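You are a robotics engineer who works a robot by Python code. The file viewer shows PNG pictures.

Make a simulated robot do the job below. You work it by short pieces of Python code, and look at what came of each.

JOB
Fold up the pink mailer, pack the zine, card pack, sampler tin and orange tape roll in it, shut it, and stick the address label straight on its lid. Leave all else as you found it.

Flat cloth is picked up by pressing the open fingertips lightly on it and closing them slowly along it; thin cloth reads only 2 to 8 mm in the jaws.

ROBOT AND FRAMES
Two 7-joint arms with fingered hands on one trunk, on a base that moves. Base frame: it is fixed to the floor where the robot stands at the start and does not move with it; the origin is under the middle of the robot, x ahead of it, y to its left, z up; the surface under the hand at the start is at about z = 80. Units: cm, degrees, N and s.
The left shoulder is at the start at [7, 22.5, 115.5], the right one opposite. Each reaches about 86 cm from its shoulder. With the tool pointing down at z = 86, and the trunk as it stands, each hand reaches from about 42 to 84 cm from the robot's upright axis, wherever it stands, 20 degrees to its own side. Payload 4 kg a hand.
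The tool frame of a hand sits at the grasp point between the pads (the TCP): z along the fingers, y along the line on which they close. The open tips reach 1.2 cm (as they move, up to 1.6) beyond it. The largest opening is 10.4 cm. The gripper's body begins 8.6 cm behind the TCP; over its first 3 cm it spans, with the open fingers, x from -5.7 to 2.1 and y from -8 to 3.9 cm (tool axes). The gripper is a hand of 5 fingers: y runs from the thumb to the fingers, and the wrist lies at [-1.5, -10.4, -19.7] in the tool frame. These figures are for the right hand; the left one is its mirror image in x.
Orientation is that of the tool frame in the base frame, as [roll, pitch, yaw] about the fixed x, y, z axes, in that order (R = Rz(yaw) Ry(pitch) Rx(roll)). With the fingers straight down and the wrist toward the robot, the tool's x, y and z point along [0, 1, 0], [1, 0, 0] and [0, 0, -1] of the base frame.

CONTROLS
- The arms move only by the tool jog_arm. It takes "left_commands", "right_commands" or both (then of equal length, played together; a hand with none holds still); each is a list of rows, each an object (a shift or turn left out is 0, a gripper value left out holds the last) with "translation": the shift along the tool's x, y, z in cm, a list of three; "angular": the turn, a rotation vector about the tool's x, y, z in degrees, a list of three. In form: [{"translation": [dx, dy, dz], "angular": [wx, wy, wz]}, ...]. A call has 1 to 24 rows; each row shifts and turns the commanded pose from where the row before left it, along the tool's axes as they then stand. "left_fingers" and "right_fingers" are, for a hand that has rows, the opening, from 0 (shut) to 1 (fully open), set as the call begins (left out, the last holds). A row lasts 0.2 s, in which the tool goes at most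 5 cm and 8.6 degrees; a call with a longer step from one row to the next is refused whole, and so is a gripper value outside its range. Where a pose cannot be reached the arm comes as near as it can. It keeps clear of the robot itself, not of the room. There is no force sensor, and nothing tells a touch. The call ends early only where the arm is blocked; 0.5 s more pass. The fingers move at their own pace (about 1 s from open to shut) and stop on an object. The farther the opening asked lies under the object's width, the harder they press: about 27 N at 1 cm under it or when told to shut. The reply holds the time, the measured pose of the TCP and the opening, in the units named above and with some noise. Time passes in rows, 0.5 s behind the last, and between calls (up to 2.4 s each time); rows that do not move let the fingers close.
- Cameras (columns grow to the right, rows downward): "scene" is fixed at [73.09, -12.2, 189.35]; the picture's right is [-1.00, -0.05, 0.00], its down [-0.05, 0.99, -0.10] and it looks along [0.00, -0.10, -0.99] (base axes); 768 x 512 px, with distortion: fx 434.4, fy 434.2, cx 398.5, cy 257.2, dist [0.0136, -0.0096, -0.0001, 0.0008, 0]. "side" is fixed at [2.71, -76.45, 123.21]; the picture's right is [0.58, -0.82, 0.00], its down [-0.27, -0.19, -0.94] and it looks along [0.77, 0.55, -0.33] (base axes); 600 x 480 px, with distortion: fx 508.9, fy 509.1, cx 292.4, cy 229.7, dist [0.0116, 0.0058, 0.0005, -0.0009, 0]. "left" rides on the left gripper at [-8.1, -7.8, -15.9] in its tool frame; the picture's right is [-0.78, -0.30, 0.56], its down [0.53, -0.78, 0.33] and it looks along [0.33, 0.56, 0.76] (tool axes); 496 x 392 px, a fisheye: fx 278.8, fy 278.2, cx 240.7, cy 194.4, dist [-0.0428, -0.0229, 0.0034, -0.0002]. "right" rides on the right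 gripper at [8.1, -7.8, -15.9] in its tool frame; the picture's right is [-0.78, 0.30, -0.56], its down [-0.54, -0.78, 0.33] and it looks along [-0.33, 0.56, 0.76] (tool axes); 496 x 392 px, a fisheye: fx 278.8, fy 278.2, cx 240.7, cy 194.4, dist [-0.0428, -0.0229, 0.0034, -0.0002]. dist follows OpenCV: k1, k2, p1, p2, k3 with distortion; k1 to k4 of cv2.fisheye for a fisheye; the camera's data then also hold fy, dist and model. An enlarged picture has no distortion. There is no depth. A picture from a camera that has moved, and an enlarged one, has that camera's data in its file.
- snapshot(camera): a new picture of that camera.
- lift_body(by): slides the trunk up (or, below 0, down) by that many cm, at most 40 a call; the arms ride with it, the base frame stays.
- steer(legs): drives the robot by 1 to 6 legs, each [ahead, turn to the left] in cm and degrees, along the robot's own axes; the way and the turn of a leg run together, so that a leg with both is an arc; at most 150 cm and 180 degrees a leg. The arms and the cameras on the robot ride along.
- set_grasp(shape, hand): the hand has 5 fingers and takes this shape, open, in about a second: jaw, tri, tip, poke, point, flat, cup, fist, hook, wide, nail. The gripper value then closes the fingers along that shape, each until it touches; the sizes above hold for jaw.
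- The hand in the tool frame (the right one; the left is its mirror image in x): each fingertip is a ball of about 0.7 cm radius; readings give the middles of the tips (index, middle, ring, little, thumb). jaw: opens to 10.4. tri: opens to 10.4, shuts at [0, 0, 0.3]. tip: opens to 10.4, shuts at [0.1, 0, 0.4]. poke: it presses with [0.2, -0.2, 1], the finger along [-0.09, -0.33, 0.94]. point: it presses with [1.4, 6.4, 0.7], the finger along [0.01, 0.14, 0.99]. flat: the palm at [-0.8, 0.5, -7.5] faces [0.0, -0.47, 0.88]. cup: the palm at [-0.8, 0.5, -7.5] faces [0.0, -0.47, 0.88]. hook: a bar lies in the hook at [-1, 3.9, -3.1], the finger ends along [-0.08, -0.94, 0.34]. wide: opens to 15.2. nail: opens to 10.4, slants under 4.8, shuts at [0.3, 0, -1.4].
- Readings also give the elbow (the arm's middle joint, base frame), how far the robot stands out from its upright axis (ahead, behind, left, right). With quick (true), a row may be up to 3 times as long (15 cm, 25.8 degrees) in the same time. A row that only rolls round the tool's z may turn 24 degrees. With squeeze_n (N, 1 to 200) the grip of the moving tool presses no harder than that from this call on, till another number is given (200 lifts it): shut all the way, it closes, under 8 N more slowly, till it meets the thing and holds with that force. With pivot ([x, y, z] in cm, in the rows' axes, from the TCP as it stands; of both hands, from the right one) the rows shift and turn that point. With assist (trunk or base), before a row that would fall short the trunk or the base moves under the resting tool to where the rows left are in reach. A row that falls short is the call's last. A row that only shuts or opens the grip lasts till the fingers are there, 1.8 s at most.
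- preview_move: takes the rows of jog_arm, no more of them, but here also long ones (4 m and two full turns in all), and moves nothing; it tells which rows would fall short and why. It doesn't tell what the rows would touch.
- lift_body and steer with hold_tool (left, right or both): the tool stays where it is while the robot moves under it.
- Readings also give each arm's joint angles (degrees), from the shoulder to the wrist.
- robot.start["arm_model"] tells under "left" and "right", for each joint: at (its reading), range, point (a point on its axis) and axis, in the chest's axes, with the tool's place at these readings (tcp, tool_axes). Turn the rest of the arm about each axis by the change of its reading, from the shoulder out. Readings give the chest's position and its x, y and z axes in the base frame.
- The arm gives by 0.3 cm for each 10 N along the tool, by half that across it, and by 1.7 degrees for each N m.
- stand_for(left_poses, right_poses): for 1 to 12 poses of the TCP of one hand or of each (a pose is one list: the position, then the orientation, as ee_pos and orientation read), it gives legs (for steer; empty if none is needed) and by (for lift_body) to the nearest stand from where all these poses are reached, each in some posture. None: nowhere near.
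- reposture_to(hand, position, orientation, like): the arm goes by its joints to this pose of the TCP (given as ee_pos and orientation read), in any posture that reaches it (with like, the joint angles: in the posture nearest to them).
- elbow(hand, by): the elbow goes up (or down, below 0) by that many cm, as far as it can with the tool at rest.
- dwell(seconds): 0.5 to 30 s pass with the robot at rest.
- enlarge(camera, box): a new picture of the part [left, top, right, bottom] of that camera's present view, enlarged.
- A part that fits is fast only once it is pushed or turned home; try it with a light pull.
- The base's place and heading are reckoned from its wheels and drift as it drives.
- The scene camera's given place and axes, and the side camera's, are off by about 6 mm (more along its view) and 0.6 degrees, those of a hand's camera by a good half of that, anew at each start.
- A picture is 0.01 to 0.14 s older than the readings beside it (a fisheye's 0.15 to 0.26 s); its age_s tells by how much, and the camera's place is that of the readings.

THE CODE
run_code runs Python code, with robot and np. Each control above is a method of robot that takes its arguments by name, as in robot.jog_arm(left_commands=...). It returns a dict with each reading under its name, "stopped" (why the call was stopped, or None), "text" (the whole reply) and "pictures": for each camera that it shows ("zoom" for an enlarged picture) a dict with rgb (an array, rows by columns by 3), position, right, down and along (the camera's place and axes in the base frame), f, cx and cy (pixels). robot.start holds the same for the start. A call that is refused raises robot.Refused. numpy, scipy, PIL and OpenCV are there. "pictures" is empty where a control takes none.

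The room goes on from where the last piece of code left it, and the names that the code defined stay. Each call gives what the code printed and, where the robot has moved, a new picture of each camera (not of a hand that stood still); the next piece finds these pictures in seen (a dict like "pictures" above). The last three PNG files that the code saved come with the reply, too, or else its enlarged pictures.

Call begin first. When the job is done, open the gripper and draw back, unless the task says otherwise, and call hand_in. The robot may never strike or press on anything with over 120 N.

Request:
begin()

```text
The code runs in /workdir/runs/start0.
time: 0.0
left_ee_pos: [61.07, -0.5, 108.05]
left_orientation: [-180.0, 0.0, 90.0]
left_width: 10.36
left_shape: jaw
left_fingertips: [[-0.71, 5.68, 0.35], [1.1, 5.84, 0.39], [2.77, 5.98, 0.01], [4.26, 5.64, -1.86], [0.01, -5.86, 0.15]]
left_joint angles: [72.8, -0.2, -40.8, 84.3, 24.1, -111.2, 44.3]
left_elbow: [38.98, 21.38, 107.26]
right_ee_pos: [44.23, -42.08, 107.55]
right_orientation: [180.0, -0.1, 89.9]
right_width: 10.36
right_shape: jaw
right_fingertips: [[0.56, 5.78, 0.26], [-1.11, 5.96, 0.47], [-2.83, 5.85, 0.01], [-4.29, 5.67, -1.89], [-0.01, -5.9, 0.2]]
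right_joint angles: [19.1, 117.5, -14.8, 118.8, 100.5, -48.7, 25.7]
right_elbow: [3.97, -52.0, 129.88]
trunk travel left (down, up): [-65.0, 29.0]
robot x, y, heading: [0.01, -0.19, 0.1]
stands out: [68.7, 27.0, 30.8, 59.6]
chest position: [-0.06, -0.04, 115.47]
chest axes: [[1.0, 0.0, -0.0002], [0.0, 1.0, 0.0002], [0.0002, -0.0002, 1.0]]
at 0 s; pictures: scene, right, left, side
```

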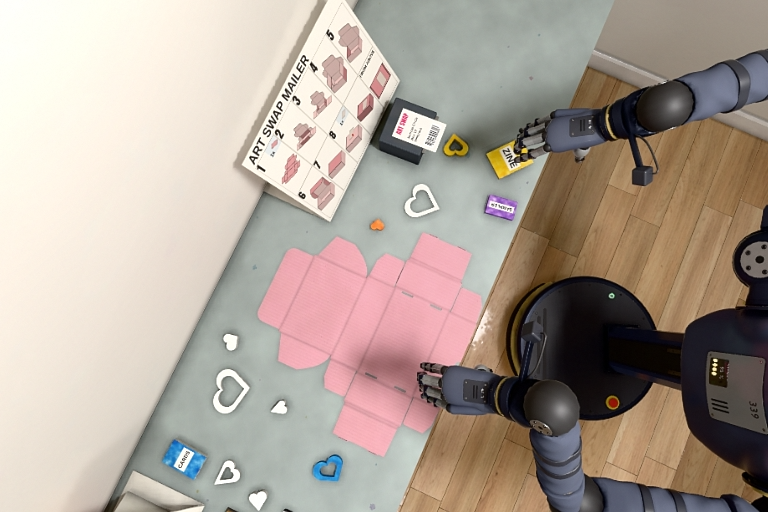

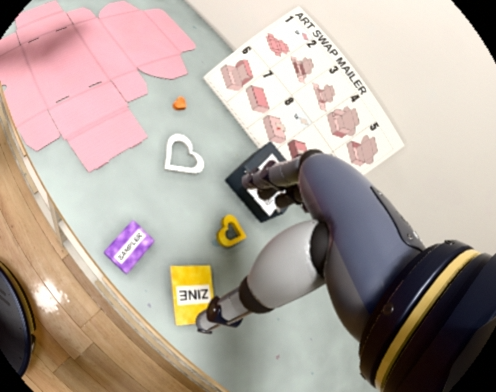

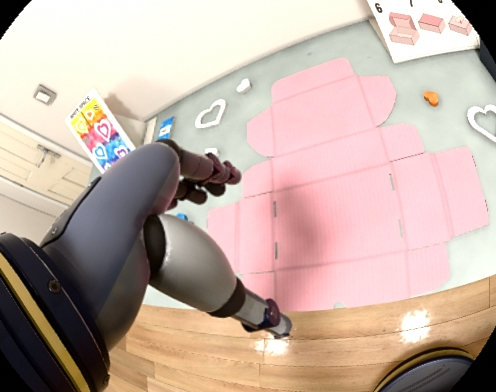

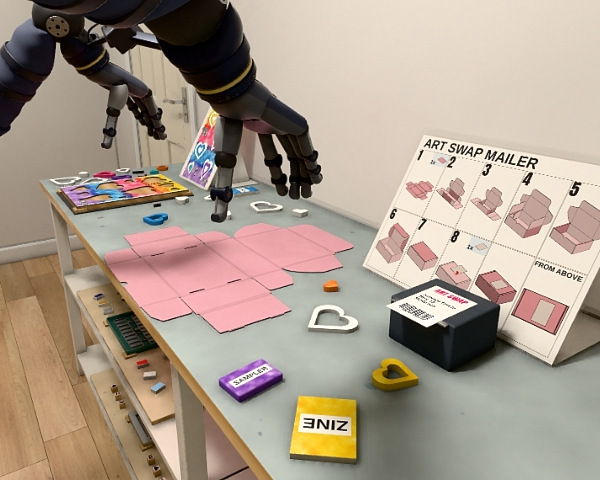

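```python
from PIL import Image
import cv2
def save(p, name):
    Image.fromarray(p['rgb']).save(name)
r=robot.enlarge(camera='side', box=[360,125,600,375]); save(r['pictures']['zoom'],'a.png'); print(r['text'])
r=robot.enlarge(camera='scene', box=[235,0,415,230]); save(r['pictures']['zoom'],'b.png')
r=robot.enlarge(camera='scene', box=[245,220,495,470]); save(r['pictures']['zoom'],'c.png')
print(robot.start.keys())
print(robot.start['arm_model'])
print({k:{kk:vv for kk,vv in v.items() if kk!='rgb'} for k,v in robot.start['pictures'].items()})
```

```text
1.92 times; it has an f, cx and cy of its own
dict_keys(['stopped', 'text', 'time', 'left_ee_pos', 'left_orientation', 'left_width', 'left_shape', 'left_fingertips', 'left_joint angles', 'left_elbow', 'right_ee_pos', 'right_orientation', 'right_width', 'right_shape', 'right_fingertips', 'right_joint angles', 'right_elbow', 'trunk travel left (down, up)', 'robot x, y, heading', 'stands out', 'chest position', 'chest axes', 'pictures', 'arm_model'])
{'left': {'at': [72.78, -0.16, -40.81, 84.33, 24.08, -111.21, 44.25], 'range': [[-66.0, 170.0], [-23.0, 147.0], [-147.0, 147.0], [2.0, 144.0], [-164.0, 164.0], [-115.0, 115.0], [-172.0, 172.0]], 'point': [[6.98, 15.52, 0.0], [6.98, 22.52, 0.0], [16.44, 22.49, -2.93], [38.95, 21.12, -8.31], [43.93, 14.79, -2.19], [50.58, 1.08, 12.38], [53.89, 1.08, 7.98]], 'axis': [[0.0, -1.0, 0.0002], [0.2958, 0.0002, 0.9552], [-0.9552, 0.0028, 0.2958], [-0.1953, -0.757, -0.6235], [-0.3154, 0.6505, -0.6909], [-0.5572, -0.7163, -0.42], [-0.602, 0.0001, 0.7985]], 'slides': [False, False, False, False, False, False, False], 'tcp': [61.03, -0.42, -7.35], 'tool_axes': [[0.0001, 1.0, -0.0001], [1.0, -0.0001, 0.0003], [0.0003, -0.0001, -1.0]]}, 'right': {'at': [19.1, 117.45, -14.75, 118.83, 100.48,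 -48.7, 25.72], 'range': [[-66.0, 170.0], [-23.0, 147.0], [-147.0, 147.0], [2.0, 144.0], [-164.0, 164.0], [-115.0, 115.0], [-172.0, 172.0]], 'point': [[6.98, -15.48, 0.01], [6.98, -22.48, 0.01], [5.49, -31.26, 4.33], [3.98, -51.99, 14.6], [13.97, -50.44, 14.27], [33.74, -43.58, 11.75], [37.05, -43.59, 7.35]], 'axis': [[0.0, -1.0, 0.0002], [-0.9449, -0.0001, -0.3274], [-0.1509, -0.8873, 0.4358], [-0.0403, 0.446, 0.8941], [0.938, 0.3251, -0.1199], [0.3457, -0.9011, 0.2616], [0.6019, -0.0009, -0.7986]], 'slides': [False, False, False, False, False, False, False], 'tcp': [44.19, -42.1, -7.98], 'tool_axes': [[0.0009, 1.0, -0.0004], [1.0, -0.0009, 0.0001], [0.0001, -0.0004, -1.0]]}}
{'scene': {'position': array([ 73.09, -12.2 , 189.35]), 'right': array([-0.999 , -0.0455,  0.    ]), 'down': array([-0.0453,  0.9935, -0.104 ]), 'along': array([ 0.0047, -0.1039, -0.9946]), 'f': 434.4, 'cx': 398.5, 'cy': 257.2, 'fy': 434.2, 'dist': array([ 0.0136, -0.0096, -0.0001,  0.0008,  0.    ]), 'model': 'radial', 'age_s': 0.083}, 'right': {'position': array([ 36.31, -34.06, 123.23]), 'right': array([ 0.2947, -0.7762,  0.5573]), 'down': array([-0.7769, -0.5342, -0.3333]), 'along': array([ 0.5565, -0.3348, -0.7604]), 'f': 278.8, 'cx': 240.7, 'cy': 194.4, 'fy': 278.2, 'dist': array([-0.0428, -0.0229,  0.0034, -0.0002]), 'model': 'fisheye', 'age_s': 0.218}, 'left': {'position': array([ 53.26,  -8.75, 124.13]), 'right': array([-0.2976, -0.7751, -0.5573]), 'down': array([-0.7764,  0.5362, -0.3311]), 'along': array([ 0.5555,  0.3342, -0.7614]), 'f': 278.8, 'cx': 240.7, 'cy': 194.4, 'fy': 278.2, 'dist': array([-0.0428, -0.0229,  0.0034, -0.0002]), 'model': 'fisheye', 'age_s': 0.217}, 'side': {'position': array([  2.71, -76.45, 123.21]), 'right': array([ 0.578, -0.816,  0.   ]), 'down': array([-0.2704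, -0.1915, -0.9435]), 'along': array([ 0.7699,  0.5454, -0.3314]), 'f': 508.9, 'cx': 292.4, 'cy': 229.7, 'fy': 509.1, 'dist': array([ 0.0116,  0.0058,  0.0005, -0.0009,  0.    ]), 'model': 'radial', 'age_s': 0.09}}
at 0 s; pictures: a.png, b.png, c.png
```

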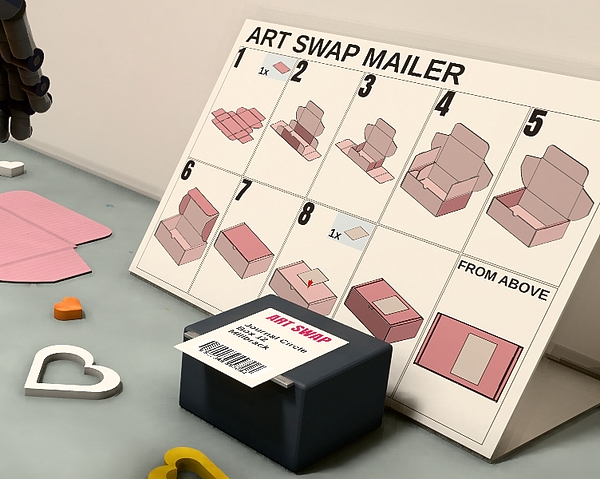

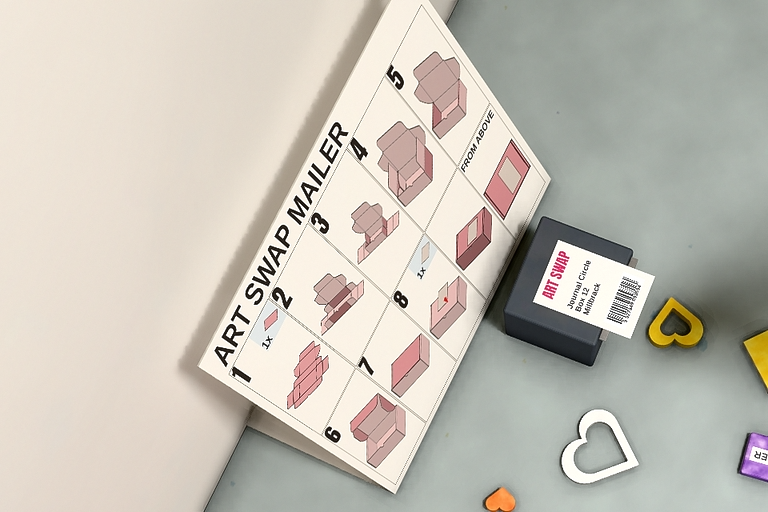

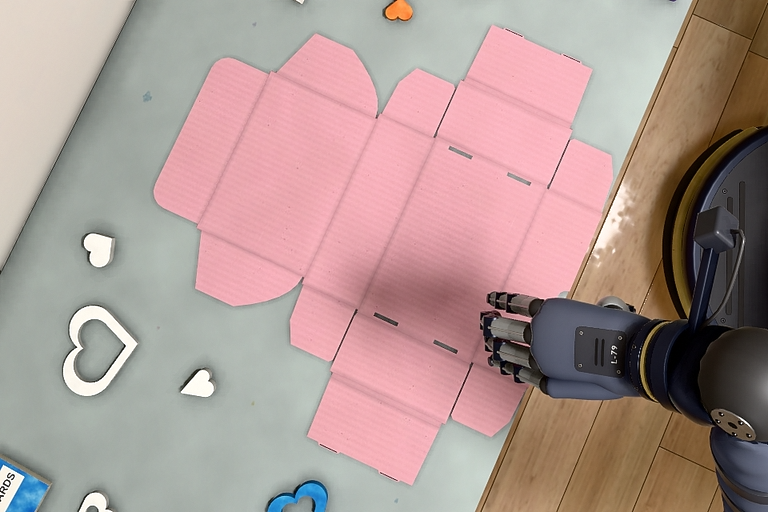

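```python
r=robot.enlarge(camera='side', box=[400,145,505,229]); save(r['pictures']['zoom'],'a.png'); print(r['text'])
r=robot.enlarge(camera='side', box=[490,165,600,265]); save(r['pictures']['zoom'],'b.png')
r=robot.enlarge(camera='side', box=[365,200,490,300]); save(r['pictures']['zoom'],'c.png')
```

```text
5.70 times; it has an f, cx and cy of its own
at 0 s; pictures: a.png, b.png, c.png
```

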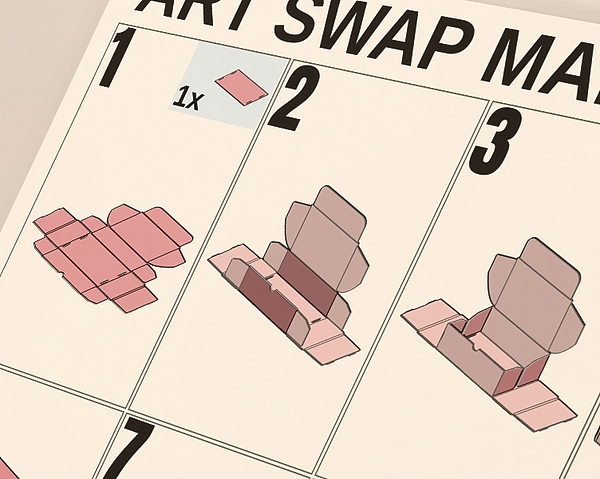

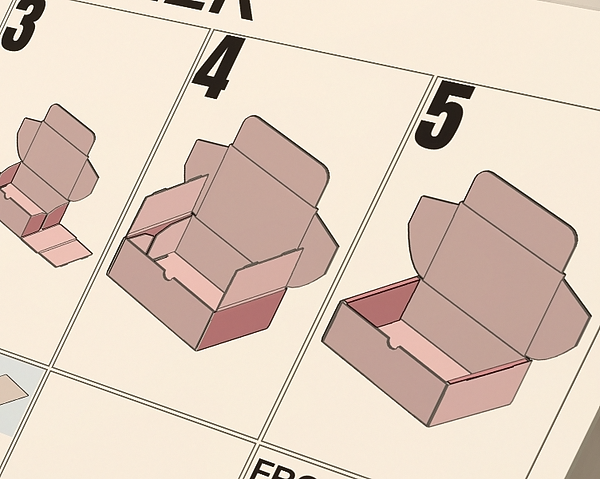

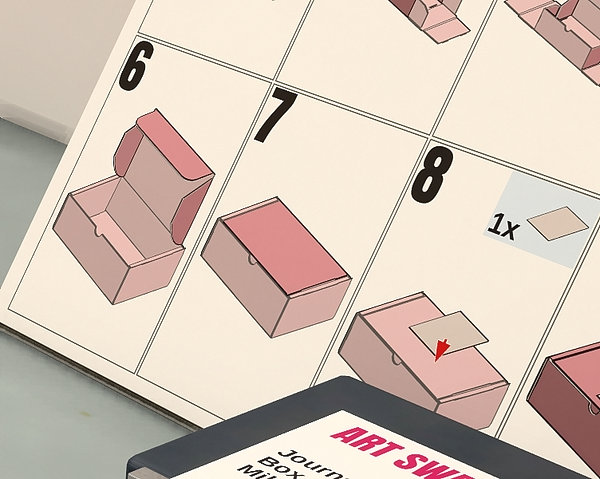

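```python
r=robot.enlarge(camera='side', box=[465,250,590,350]); save(r['pictures']['zoom'],'a.png'); print(r['text'])
r=robot.enlarge(camera='side', box=[35,100,275,292]); save(r['pictures']['zoom'],'b.png')
r=robot.enlarge(camera='scene', box=[100,312,400,512]); save(r['pictures']['zoom'],'c.png')
```

```text
4.79 times; it has an f, cx and cy of its own
at 0 s; pictures: a.png, b.png, c.png
```

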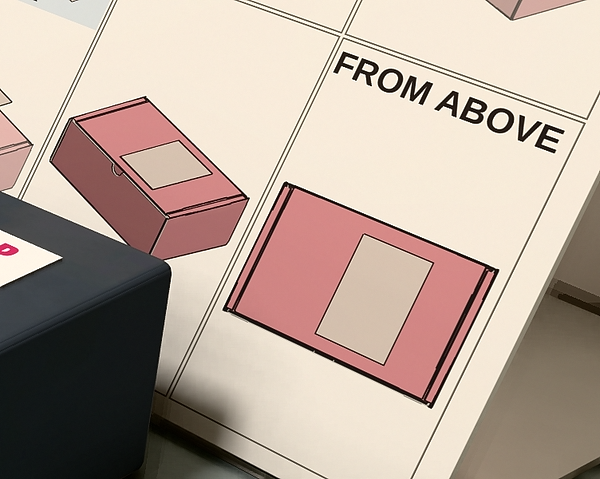

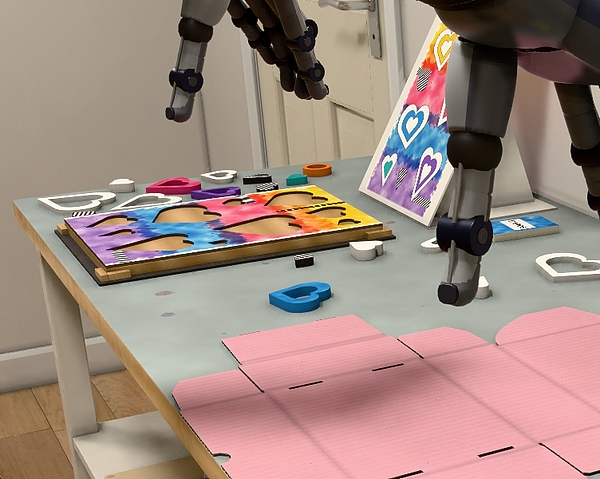

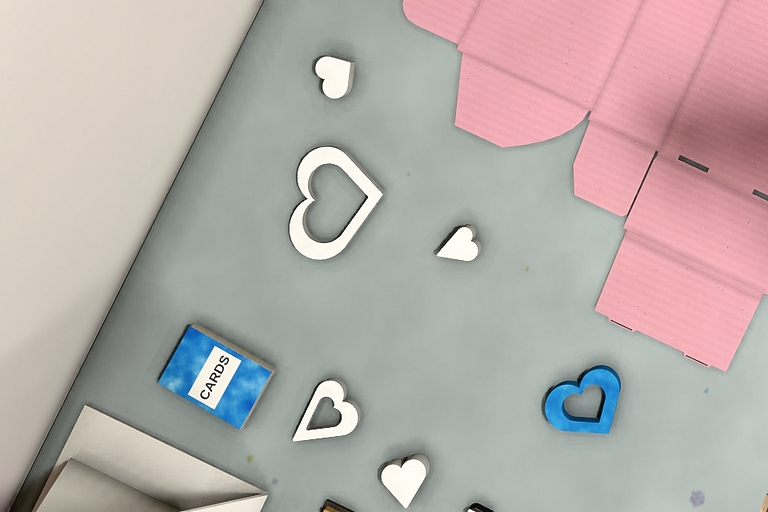

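```python
from scipy.spatial.transform import Rotation as Rot
def ray(p,u,v):
    K=np.array([[p['f'],0,p['cx']],[0,p.get('fy',p['f']),p['cy']],[0,0,1.]])
    pt=np.array([[[u,v]]],float)
    d=p.get('dist',None)
    if d is None or len(d)==0:
        x,y=(u-p['cx'])/p['f'],(v-p['cy'])/p.get('fy',p['f'])
    elif p.get('model')=='fisheye':
        x,y=cv2.fisheye.undistortPoints(pt,K,np.array(d,float))[0,0]
    else:
        x,y=cv2.undistortPoints(pt,K,np.array(d,float))[0,0]
    w=np.array(p['right'])*x+np.array(p['down'])*y+np.array(p['along'])
    return np.array(p['position'],float),w/np.linalg.norm(w)
def hit(p,u,v,z=80.):
    o,w=ray(p,u,v); return o+w*(z-o[2])/w[2]
def proj(p,P):
    P=np.atleast_2d(np.array(P,float))-np.array(p['position'])
    c=np.stack([P@np.array(p['right']),P@np.array(p['down']),P@np.array(p['along'])],1)
    K=np.array([[p['f'],0,p['cx']],[0,p.get('fy',p['f']),p['cy']],[0,0,1.]])
    d=p.get('dist',None)
    if d is None or len(d)==0:
        return np.stack([c[:,0]/c[:,2]*K[0,0]+K[0,2],c[:,1]/c[:,2]*K[1,1]+K[1,2]],1)
    if p.get('model')=='fisheye':
        r=np.hypot(c[:,0],c[:,1])+1e-12; th=np.arctan2(r,c[:,2])
        td=th*(1+d[0]*th**2+d[1]*th**4+d[2]*th**6+d[3]*th**8)
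        return np.stack([c[:,0]/r*td*K[0,0]+K[0,2],c[:,1]/r*td*K[1,1]+K[1,2]],1)
    x=c[:,0]/c[:,2];y=c[:,1]/c[:,2];r2=x*x+y*y
    k=1+d[0]*r2+d[1]*r2**2+d[4]*r2**3
    xd=x*k+2*d[2]*x*y+d[3]*(r2+2*x*x); yd=y*k+d[2]*(r2+2*y*y)+2*d[3]*x*y
    return np.stack([xd*K[0,0]+K[0,2],yd*K[1,1]+K[1,2]],1)
def tri(obs):
    A=np.zeros((3,3));b=np.zeros(3)
    for p,u,v in obs:
        o,w=ray(p,u,v);M=np.eye(3)-np.outer(w,w);A+=M;b+=M@o
    X=np.linalg.solve(A,b)
    return X,[round(float(np.linalg.norm(np.cross(X-ray(p,u,v)[0],ray(p,u,v)[1]))),2) for p,u,v in obs]
np.set_printoptions(precision=2,suppress=True,linewidth=160)
def zoom(cam,box,name=None):
    r=robot.enlarge(camera=cam,box=[int(b) for b in box]); p=r['pictures']['zoom']
    if name: save(p,name)
    return p
Z1=zoom('side',[100,150,190,222],'a.png')
Z2=zoom('scene',[245,220,495,470])
print({k:v for k,v in Z2.items() if k!='rgb'})
for n,(u,v) in dict(slotR1=(460,152),slotR2=(519,178),slotL1=(386,319),slotL2=(445,346),Rin1=(493,25),Rin2=(591,69),Lin1=(307,435),Lin2=(413,485),bRb=(436,137),bRf=(548,188),bLb=(357,311),bLf=(471,364),lidR=(378,118),lidL=(303,278),tR=(271,72),tL=(198,229),e1=(697,0),e2=(476,511),w1=(137,0),w2=(0,270)).items():
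    print(n,hit(Z2,u,v))
Z3=zoom('side',[90,205,350,345],'b.png')
Z4=zoom('side',[370,260,520,380],'c.png')
```

```text
{'position': array([ 73.09, -12.2 , 189.35]), 'right': array([-1.  , -0.05,  0.  ]), 'down': array([-0.05,  0.99, -0.1 ]), 'along': array([ 0.  , -0.1 , -0.99]), 'f': 891.2, 'cx': 442.4, 'cy': 76.2, 'age_s': 0.083}
slotR1 [ 71.03 -14.41  80.  ]
slotR2 [ 63.71 -11.58  80.  ]
slotL1 [79.03  5.94 80.  ]
slotL2 [71.82  8.77 80.  ]
Rin1 [ 67.62 -30.29  80.  ]
Rin2 [ 55.32 -25.35  80.  ]
Lin1 [87.67 19.77 80.  ]
Lin2 [74.86 24.87 80.  ]
bRb [ 74.05 -16.11  80.  ]
bRf [ 60.14 -10.54  80.  ]
bLb [82.56  5.16 80.  ]
bLf [68.62 10.72 80.  ]
lidR [ 81.27 -18.11  80.  ]
lidL [89.28  1.57 80.  ]
tR [ 94.76 -23.18  80.  ]
tL [102.35  -3.68  80.  ]
e1 [ 42.38 -34.59  80.  ]
e2 [67.33 27.46 80.  ]
w1 [112.02 -31.42  80.  ]
w2 [125.85   2.28  80.  ]
at 0 s; pictures: a.png, b.png, c.png
```

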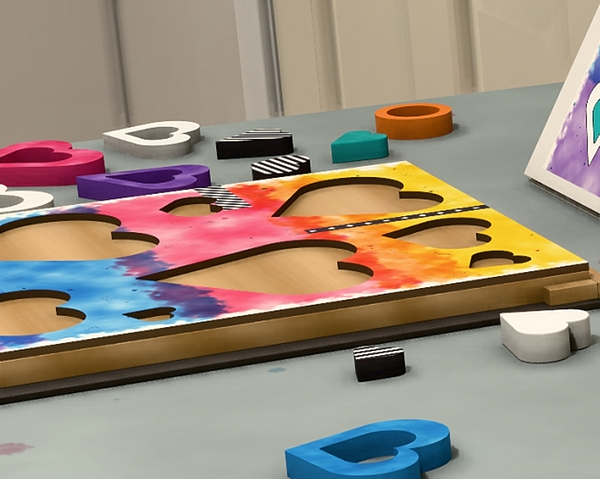

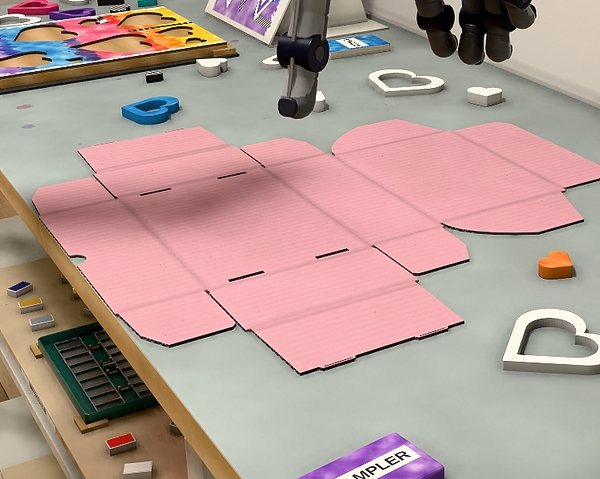

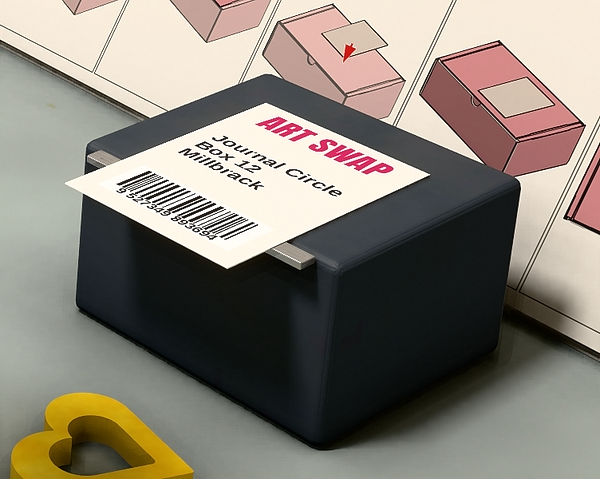

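```python
TH=np.radians(-21.9)
Uv=np.array([np.cos(TH),np.sin(TH),0]);Vv=np.array([-np.sin(TH),np.cos(TH),0]);Wv=np.array([0,0,1.])
RT=np.stack([Uv,Vv,Wv],1)
def t2b(p): return np.array(p,float)@RT.T
def b2t(p): return np.array(p,float)@RT
print('tape',b2t(hit(Z1,413,112,82)),b2t(hit(Z1,413,135,80)))
def ortho(p,u0,u1,v0,v1,z=80.,s=16,grid=5,tf=None):
    # picture: up = +u, left = +v
    us=np.arange(u1,u0,-1/s);vs=np.arange(v1,v0,-1/s)
    U,V=np.meshgrid(us,vs,indexing='ij')
    P=(tf or t2b)(np.stack([U.ravel(),V.ravel(),np.full(U.size,z)],1))
    q=proj(p,P).astype(np.float32).reshape(U.shape+(2,))
    im=cv2.remap(p['rgb'],q[...,0],q[...,1],cv2.INTER_CUBIC)
    im=np.ascontiguousarray(im)
    if grid:
        for u in np.arange(np.ceil(u0/grid)*grid,u1,grid):
            y=int(round((u1-u)*s)); cv2.line(im,(0,y),(12,y),(0,0,255),1); cv2.putText(im,'%g'%u,(14,y+4),0,0.4,(0,0,255),1)
            for v in np.arange(np.ceil(v0/grid)*grid,v1,grid):
                x=int(round((v1-v)*s)); cv2.drawMarker(im,(x,y),(0,0,255),cv2.MARKER_CROSS,5,1)
        for v in np.arange(np.ceil(v0/grid)*grid,v1,grid):
            x=int(round((v1-v)*s)); cv2.line(im,(x,0),(x,12),(0,0,255),1); cv2.putText(im,'%g'%v,(x-8,24),0,0.4,(0,0,255),1)
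    return im
def sv(im,name): Image.fromarray(im).save(name)
sv(ortho(Z2,48,108,-6,54,80.2),'a.png')
S0=robot.start['pictures']
sv(ortho(S0['scene'],45,120,-50,80,80,s=8,grid=10),'b.png')
sv(ortho(S0['left'],48,108,-6,54,80.2),'c.png')
```

```text
tape [ 92.02 115.24  82.  ] [ 92.9  118.24  80.  ]
at 0 s; pictures: a.png, b.png, c.png
```

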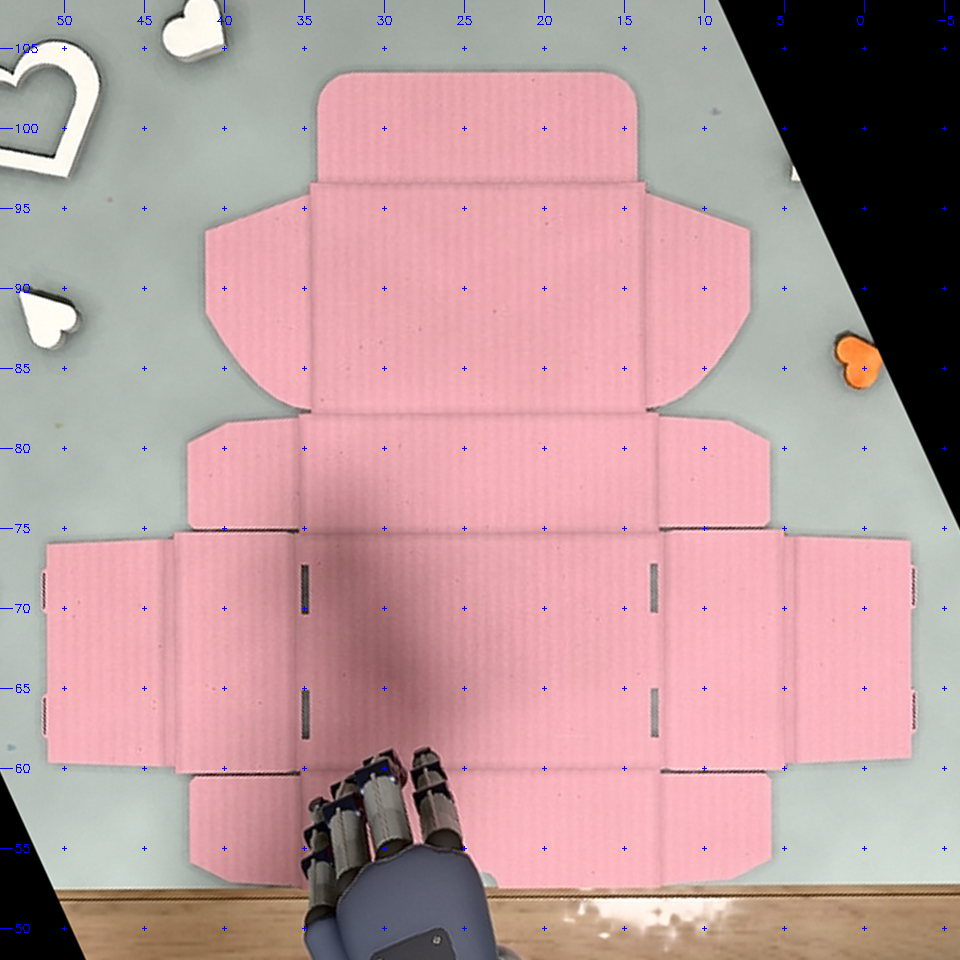

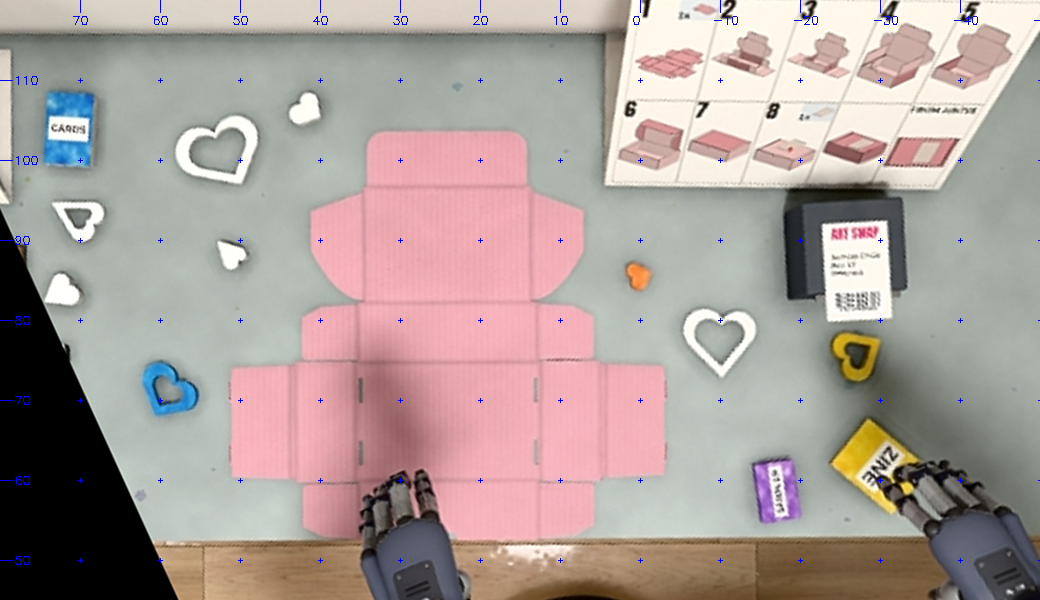

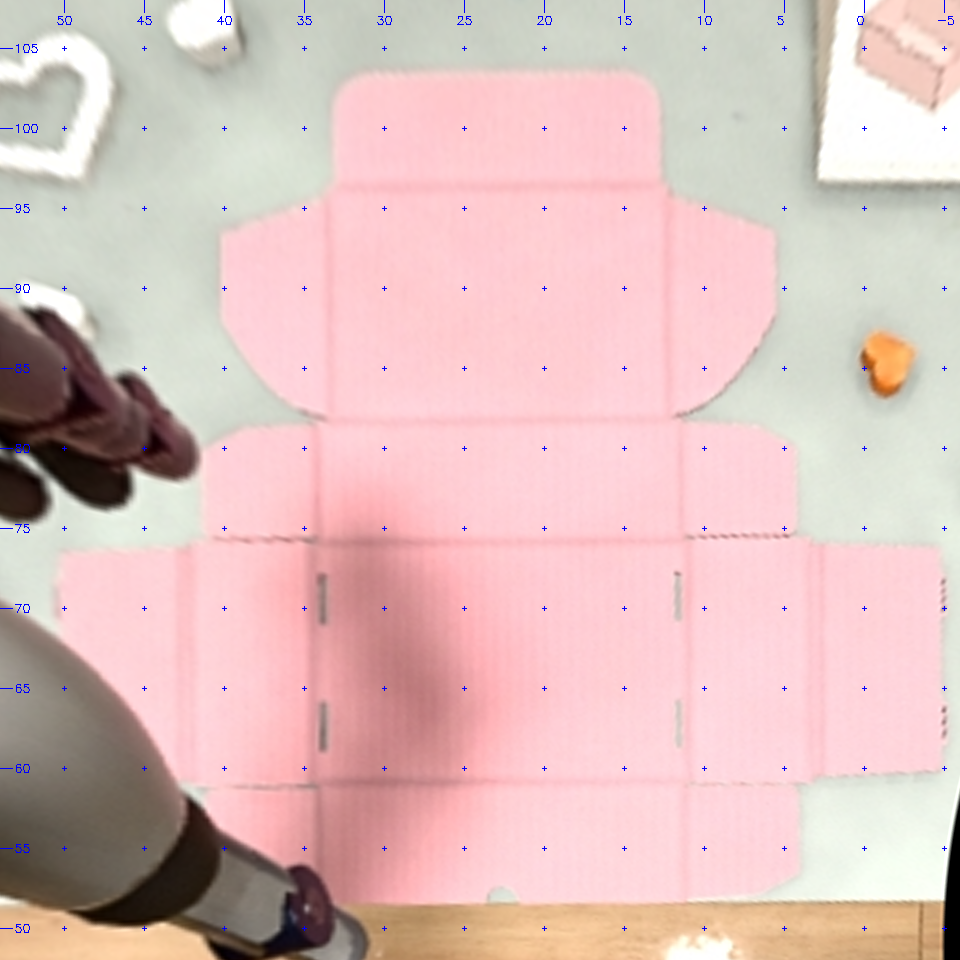

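```python
AM=robot.start['arm_model']
LAST={'r':robot.start}
def Rm(o): return Rot.from_euler('xyz',o,degrees=True).as_matrix()
def eul(R): return Rot.from_matrix(R).as_euler('xyz',degrees=True)
def rv(v): return Rot.from_rotvec(np.radians(np.array(v,float))).as_matrix()
def upd(r):
    if 'left_ee_pos' in r: LAST['r']=r
    if r.get('stopped'): print('STOPPED:',r['stopped'])
    return r
def meas(h,r=None):
    r=r or LAST['r']; return np.array(r[h+'_ee_pos'],float),Rm(r[h+'_orientation'])
def rodr(a,t):
    K=np.array([[0,-a[2],a[1]],[a[2],0,-a[0]],[-a[1],a[0],0]]);return np.eye(3)+np.sin(t)*K+(1-np.cos(t))*K@K
def fk(h,q,full=False):
    m=AM[h];R=np.eye(3);t=np.zeros(3);pts=[];axs=[]
    for i in range(7):
        a=np.array(m['axis'][i]);a=a/np.linalg.norm(a);p=np.array(m['point'][i])
        pts.append(R@p+t);axs.append(R@a)
        Ri=rodr(a,np.radians(q[i]-m['at'][i]))
        t=R@(p-Ri@p)+t;R=R@Ri
    P=R@np.array(m['tcp'])+t;Rt=R@np.array(m['tool_axes']).T
    return (P,Rt,np.array(pts),np.array(axs)) if full else (P,Rt)
r=upd(robot.set_grasp(shape='nail',hand='right')); print(r['text'])
r=upd(robot.set_grasp(shape='point',hand='left')); print(r['left_fingertips'],r['left_width'])
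import inspect
print([m for m in dir(robot) if not m.startswith('_')])
zoom('side',[170,40,370,230],'a.png');zoom('side',[60,40,200,170],'b.png')
```

```text
time: 0.9
left_ee_pos: [61.06, -0.5, 108.06]
left_orientation: [-180.0, 0.0, 90.0]
left_width: 10.36
left_shape: jaw
left_fingertips: [[-0.71, 5.68, 0.35], [1.1, 5.84, 0.39], [2.77, 5.98, 0.01], [4.26, 5.64, -1.86], [0.01, -5.86, 0.15]]
left_joint angles: [72.8, -0.2, -40.8, 84.3, 24.1, -111.2, 44.2]
left_elbow: [38.98, 21.38, 107.26]
right_ee_pos: [44.22, -42.08, 107.55]
right_orientation: [180.0, -0.1, 89.9]
right_width: 10.28
right_shape: nail
right_fingertips: [[0.1, 5.68, 0.24], [-0.87, -0.3, -4.39], [-2.53, -0.7, -5.31], [-3.7, -0.82, -5.56], [-0.01, -5.9, 0.2]]
right_joint angles: [19.1, 117.5, -14.8, 118.8, 100.5, -48.7, 25.8]
right_elbow: [3.97, -52.0, 129.88]
trunk travel left (down, up): [-65.0, 29.0]
robot x, y, heading: [0.01, -0.19, 0.1]
stands out: [68.7, 27.0, 30.8, 59.6]
chest position: [-0.07, -0.04, 115.47]
chest axes: [[1.0, 0.0, -0.0001], [0.0, 1.0, 0.0002], [0.0001, -0.0002, 1.0]]
[[-1.46, 6.19, 0.09], [1.07, -0.88, -5.23], [2.54, -1.01, -5.85], [3.79, -1.12, -5.88], [-1.87, 3.31, -2.72]] 0.0
['Refused', 'start']
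at 2 s; pictures: scene, left, side, a.png, b.png
```

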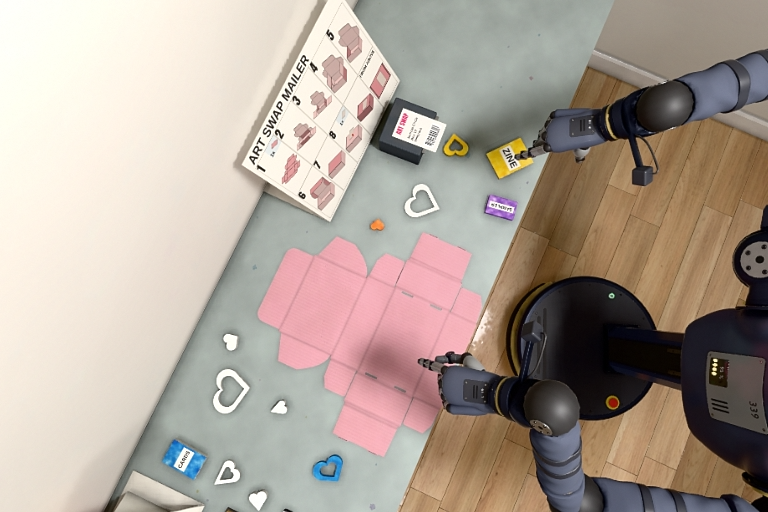

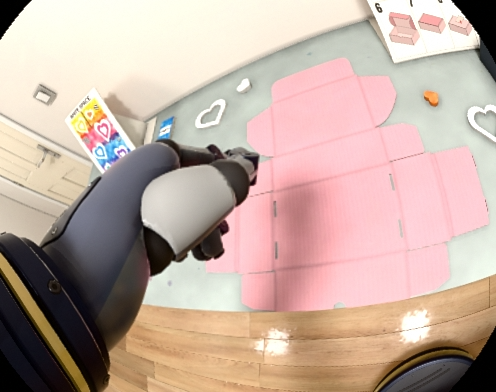

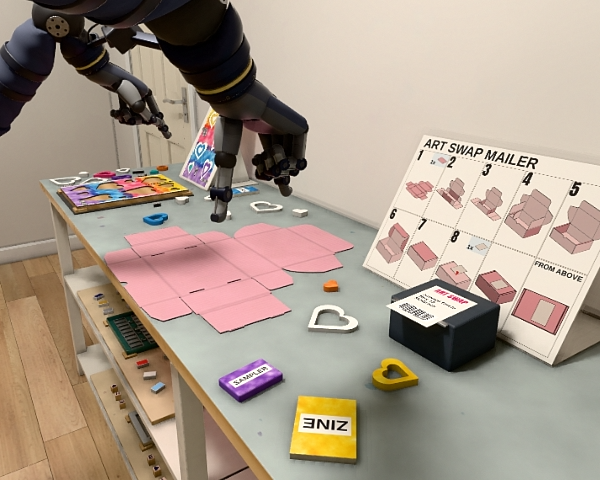

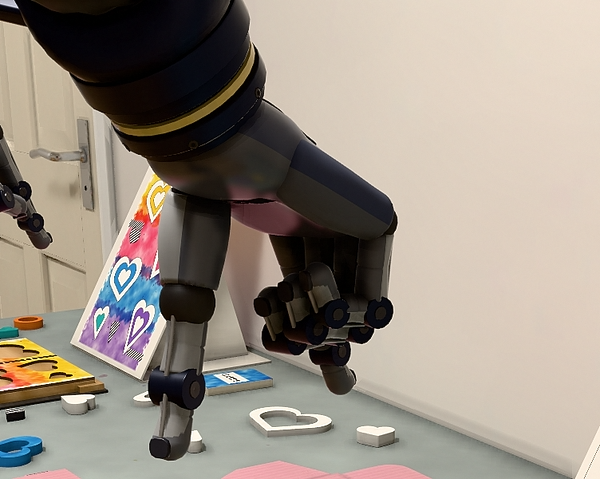

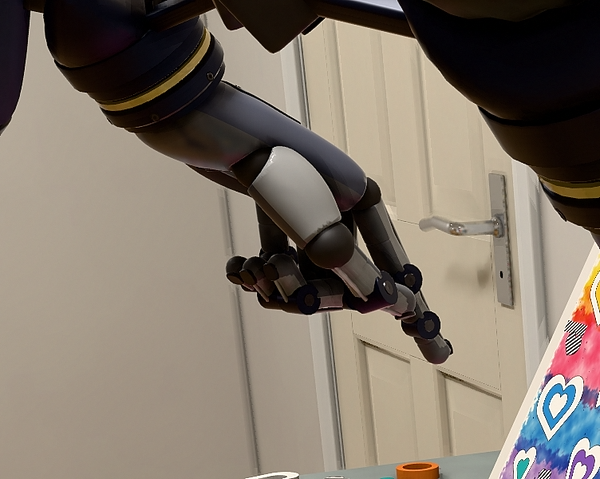

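```python
CMD={h:meas(h) for h in ('left','right')}
def sync(h=None):
    for k in ([h] if h else ('left','right')): CMD[k]=meas(k)
def interp(A,B,n):
    w=Rot.from_matrix(A[1].T@B[1]).as_rotvec()
    return [(A[0]+(B[0]-A[0])*(i/n),A[1]@Rot.from_rotvec(w*i/n).as_matrix()) for i in range(1,n+1)]
def nsteps(A,B,st,sa):
    return int(max(1,np.ceil(max(np.linalg.norm(B[0]-A[0])/st,np.degrees(Rot.from_matrix(A[1].T@B[1]).magnitude())/sa)-1e-6)))
def torows(A,seq):
    rows=[]
    for B in seq:
        rows.append({'translation':[float(x) for x in A[1].T@(B[0]-A[0])],'angular':[float(x) for x in np.degrees(Rot.from_matrix(A[1].T@B[1]).as_rotvec())]}); A=B
    return rows
def play(paths,fing=None,st=4.,sa=7.5,verbose=True,**kw):
    """paths: {hand:[(p,R),...]} base-frame waypoints (equal count)"""
    hs=list(paths);n=len(paths[hs[0]]);seq={h:[] for h in hs};cur={h:CMD[h] for h in hs}
    for i in range(n):
        k=max(nsteps(cur[h],paths[h][i],st,sa) for h in hs)
        for h in hs: seq[h]+=interp(cur[h],paths[h][i],k);cur[h]=paths[h][i]
    N=len(seq[hs[0]]);r=None
    for i in range(0,N,24):
        a=dict(kw)
        for h in hs:
            a[h+'_commands']=torows(CMD[h],seq[h][i:i+24])
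            if fing and h in fing and i==0: a[h+'_fingers']=float(fing[h])
        r=upd(robot.jog_arm(**a))
        if r.get('stopped'):
            print(r['text'].split('time:')[0]); 
            for h in hs: sync(h)
            raise RuntimeError('stopped')
        for h in hs: CMD[h]=seq[h][i:i+24][-1]
    if verbose:
        for h in hs:
            p,R=meas(h); print(h,'err(t)',b2t(p-CMD[h][0]),'rot',np.degrees(Rot.from_matrix(R@CMD[h][1].T).as_rotvec()).round(1),'w',r[h+'_width'])
    return r
def grip(h,v,n=1,**kw):
    return play({h:[CMD[h]]*n},fing={h:v},verbose=False,**kw)
r=play({'right':[(np.array([40,-46,110.]),Rm([180,0,40]))]})
print(r['text'])
ims=[]
for g in (0.6,0.45,0.2,0.0):
    r=grip('right',g); print(g,r['right_width'],r['right_fingertips'])
    c=proj(S0['side'],meas('right')[0]+[0,0,3])[0]
    ims.append(zoom('side',[c[0]-75,c[1]-60,c[0]+75,c[1]+60])['rgb'])
sv(np.vstack([np.hstack(ims[:2]),np.hstack(ims[2:])]),'a.png')
```

```text
right err(t) [ 0.01  0.03 -0.13] rot [-0.2 -0.3  0.3] w 10.41
time: 4.4
left_ee_pos: [61.08, -0.53, 108.09]
left_orientation: [-180.0, 0.0, 90.0]
left_width: 0.0
left_shape: point
left_fingertips: [[-1.35, 5.89, 0.28], [0.99, -0.63, -5.72], [2.51, -0.91, -6.35], [3.75, -0.94, -6.67], [-1.83, 3.03, -2.77]]
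left_joint angles: [72.8, -0.2, -40.8, 84.3, 24.1, -111.2, 44.2]
left_elbow: [38.98, 21.38, 107.26]
right_ee_pos: [40.02, -45.98, 109.87]
right_orientation: [179.7, -0.1, 40.3]
right_width: 10.41
right_shape: nail
right_fingertips: [[0.11, 5.79, 0.15], [-0.92, -0.34, -4.66], [-2.49, -0.88, -5.4], [-3.72, -0.8, -6.03], [-0.01, -6.02, 0.21]]
right_joint angles: [16.0, 130.5, -11.5, 125.1, 88.7, -66.0, 83.2]
right_elbow: [2.87, -47.91, 136.46]
right joints allow a turn about the tool's z of: [120.0, -140.0]
trunk travel left (down, up): [-65.0, 29.0]
robot x, y, heading: [0.01, -0.19, 0.1]
stands out: [68.0, 27.0, 30.8, 55.7]
chest position: [-0.07, -0.04, 115.52]
chest axes: [[1.0, 0.0, -0.0001], [0.0, 1.0, 0.0001], [0.0001, -0.0001, 1.0]]
0.6 6.21 [[0.05, 3.79, -0.4], [-0.96, -0.26, -4.79], [-2.42, -0.65, -5.61], [-3.59, -0.81, -6.2], [-0.02, -3.93, -0.43]]
0.45 4.48 [[0.07, 3.06, -1.44], [-0.85, -0.43, -4.65], [-2.52, -0.64, -5.49], [-3.75, -0.79, -6.19], [0.08, -3.09, -1.38]]
0.2 2.11 [[0.29, 1.71, -1.39], [-0.85, -0.43, -4.65], [-2.52, -0.64, -5.49], [-3.75, -0.79, -6.19], [0.18, -1.84, -1.47]]
0.0 0.02 [[0.4, 0.37, -1.32], [-0.85, -0.43, -4.65], [-2.52, -0.64, -5.49], [-3.75, -0.79, -6.19], [0.2, -0.64, -1.48]]
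at 10 s; pictures: scene, right, side, a.png
```

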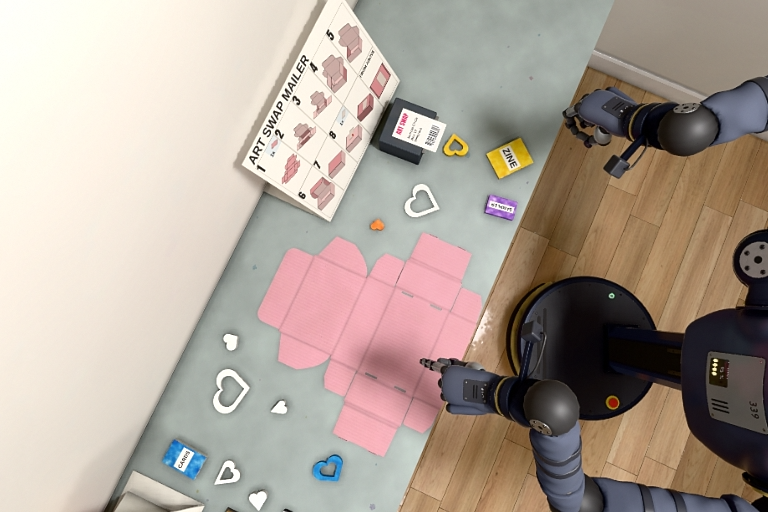

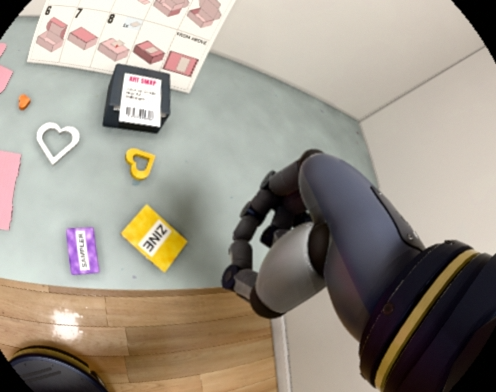

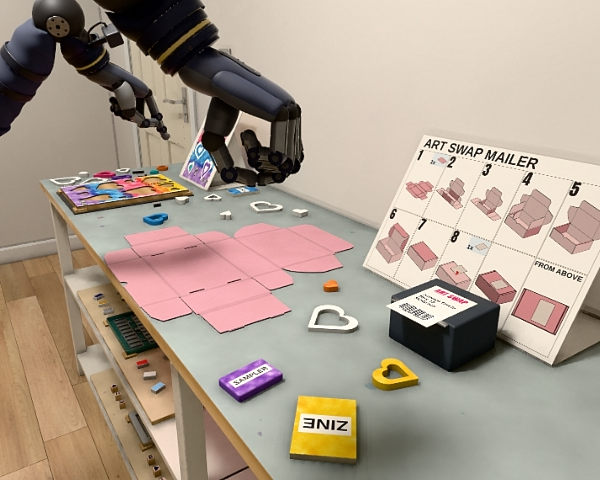

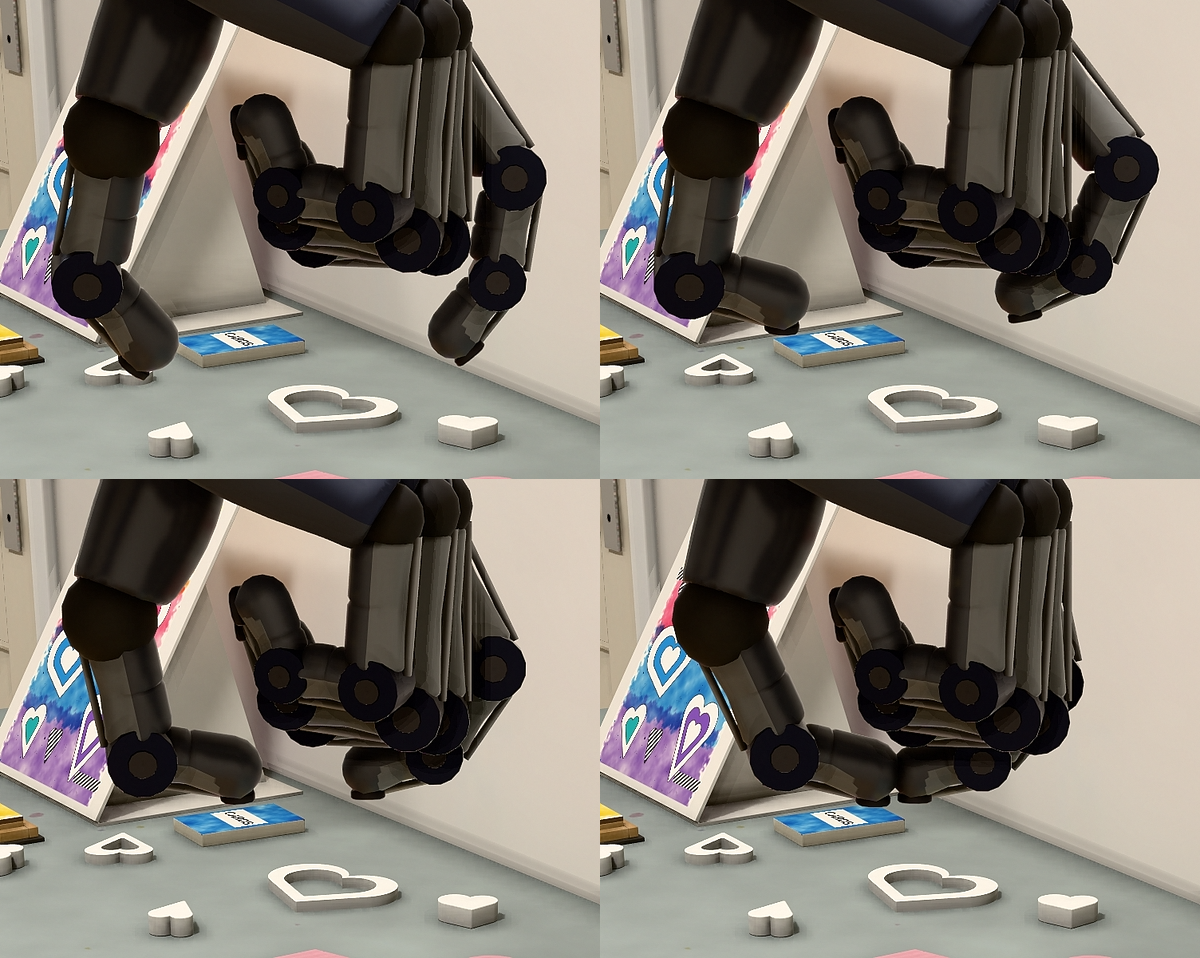

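```python
def ik(h,P,R,q0,iters=60,pull=0.0):
    m=AM[h];lo=np.array([x[0] for x in m['range']])+2;hi=np.array([x[1] for x in m['range']])-2
    q=np.array(q0,float)
    for it in range(iters):
        p,Rt,pts,ax=fk(h,q,True)
        e=np.r_[P-p,20*Rot.from_matrix(R@Rt.T).as_rotvec()]
        if np.linalg.norm(e)<0.02 and (pull==0 or it>25): break
        J=np.vstack([np.cross(ax,p-pts).T,20*ax.T])
        free=np.ones(7,bool)
        for k in range(3):
            Jf=J*free
            Ji=Jf.T@np.linalg.inv(Jf@Jf.T+4*np.eye(6))
            dq=np.degrees(Ji@e)
            if pull:
                s=(q-(lo+hi)/2)/((hi-lo)/2); g=-pull*s**5*free
                dq+= (np.eye(7)-np.linalg.pinv(Jf)@Jf)@g
            bad=((q<=lo)&(dq<0))|((q>=hi)&(dq>0))
            if not (bad&free).any(): break
            free&=~bad
        dq*=min(1,20/max(1e-9,np.abs(dq).max()))
        q=np.clip(q+dq,lo,hi)
    p,Rt,pts,ax=fk(h,q,True)
    err=np.linalg.norm(np.r_[P-p,20*Rot.from_matrix(R@Rt.T).as_rotvec()])
    marg=np.min(np.minimum(q-lo,hi-q))+2
    return q,err,marg,pts
# tool orientation in a frame with X ahead: yaw = heading of tool y, tilt>0 lifts the finger side, roll about tool y
def ori(yaw=0,tilt=0,roll=0):
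    R0=np.array([[0,1,0],[1,0,0],[0,0,-1.]]).T
    return rv([0,0,yaw])@rv([0,-tilt,0])@rv([roll,0,0])@R0
seeds=[[40,40,-30,90,40,-60,20],[20,80,-20,110,90,-60,20],[60,20,-40,80,20,-90,40],[10,50,0,90,60,-30,-30],[30,100,-10,100,100,-60,-40],[20,30,20,90,0,-40,0]]
def best(h,P,R):
    out=[ik(h,P,R,s,pull=15) for s in seeds]
    ok=[o for o in out if o[1]<0.3]
    return max(ok,key=lambda o:o[2]) if ok else None
tests={'front0':([-13,-5,1],ori(0,25)),'front1':([-2,-5,6],ori(0,10)),'hold':([2,-4,1],ori(90,0)),'hold60':([2,-4,1],ori(60,0)),'side0':([0,-26,1],ori(90,20)),'side1':([0,-5,12],ori(90,0)),'side2':([0,-11,3],ori(90,0)),'dust':([21,-15,1],ori(90,15)),'tuck':([35,0,1],ori(0,-10)),'back':([5,-9,18],ori(90,30))}
for d in (46,52,58):
  for zc in (115.5,125,135):
    s=''
    for n,(P,R) in tests.items():
        o=best('right',np.array(P)+[d,0,80-zc],R)
        s+=' %s:%s'%(n,'--' if o is None else '%d'%o[2])
    print(d,zc,s)
```

```text
46 115.5  front0:7 front1:13 hold:46 hold60:35 side0:39 side1:36 side2:39 dust:-- tuck:-- back:40
46 125  front0:23 front1:23 hold:50 hold60:46 side0:40 side1:41 side2:49 dust:-- tuck:-- back:43
46 135  front0:44 front1:39 hold:44 hold60:48 side0:38 side1:51 side2:55 dust:-- tuck:-- back:44
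52 115.5  front0:12 front1:21 hold:45 hold60:49 side0:32 side1:39 side2:42 dust:-- tuck:-- back:36
52 125  front0:27 front1:33 hold:44 hold60:48 side0:33 side1:44 side2:48 dust:-- tuck:-- back:38
52 135  front0:46 front1:41 hold:35 hold60:42 side0:12 side1:48 side2:47 dust:-- tuck:-- back:38
58 115.5  front0:19 front1:27 hold:40 hold60:45 side0:26 side1:37 side2:39 dust:-- tuck:-- back:31
58 125  front0:33 front1:39 hold:34 hold60:41 side0:23 side1:42 side2:44 dust:-- tuck:-- back:32
58 135  front0:42 front1:38 hold:-- hold60:33 side0:-- side1:40 side2:36 dust:-- tuck:-- back:26
at 10 s; pictures: none, as the robot has not moved
```

```python
r=upd(robot.lift_body(by=12))
tg=t2b([19.0,23.5,0]);x,y,hd=r['robot x, y, heading']
a=np.degrees(np.arctan2(tg[1]-y,tg[0]-x));d=np.hypot(tg[1]-y,tg[0]-x)
r=upd(robot.steer(legs=[[0,float(a-hd)],[float(d),0],[0,float(-21.9-a)]]))
print(r['text']);sync()
```

```text
time: 18.1
left_ee_pos: [82.35, -9.31, 120.03]
left_orientation: [-180.0, 0.0, 66.6]
left_width: 0.0
left_shape: point
left_fingertips: [[-1.35, 5.89, 0.28], [0.99, -0.63, -5.72], [2.51, -0.91, -6.35], [3.75, -0.94, -6.67], [-1.83, 3.03, -2.77]]
left_joint angles: [72.8, -0.2, -40.7, 84.3, 24.0, -111.2, 44.1]
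left_elbow: [70.49, 19.33, 119.32]
right_ee_pos: [44.77, -42.77, 121.77]
right_orientation: [179.8, 0.2, 16.5]
right_width: 0.02
right_shape: nail
right_fingertips: [[0.37, 0.3, -1.47], [-0.77, -0.21, -5.94], [-2.48, -0.33, -6.53], [-3.66, -0.64, -7.03], [0.19, -0.51, -1.54]]
right_joint angles: [15.9, 130.6, -11.3, 125.1, 88.8, -66.4, 83.4]
right_elbow: [10.16, -29.7, 148.33]
trunk travel left (down, up): [-77.0, 17.0]
robot x, y, heading: [26.02, 15.18, -23.6]
stands out: [68.0, 27.0, 30.8, 55.6]
chest position: [26.43, 15.31, 127.56]
chest axes: [[0.9176, -0.3974, -0.0004], [0.3974, 0.9176, -0.0004], [0.0005, 0.0002, 1.0]]
at 18 s; pictures: scene, right, left, side
```

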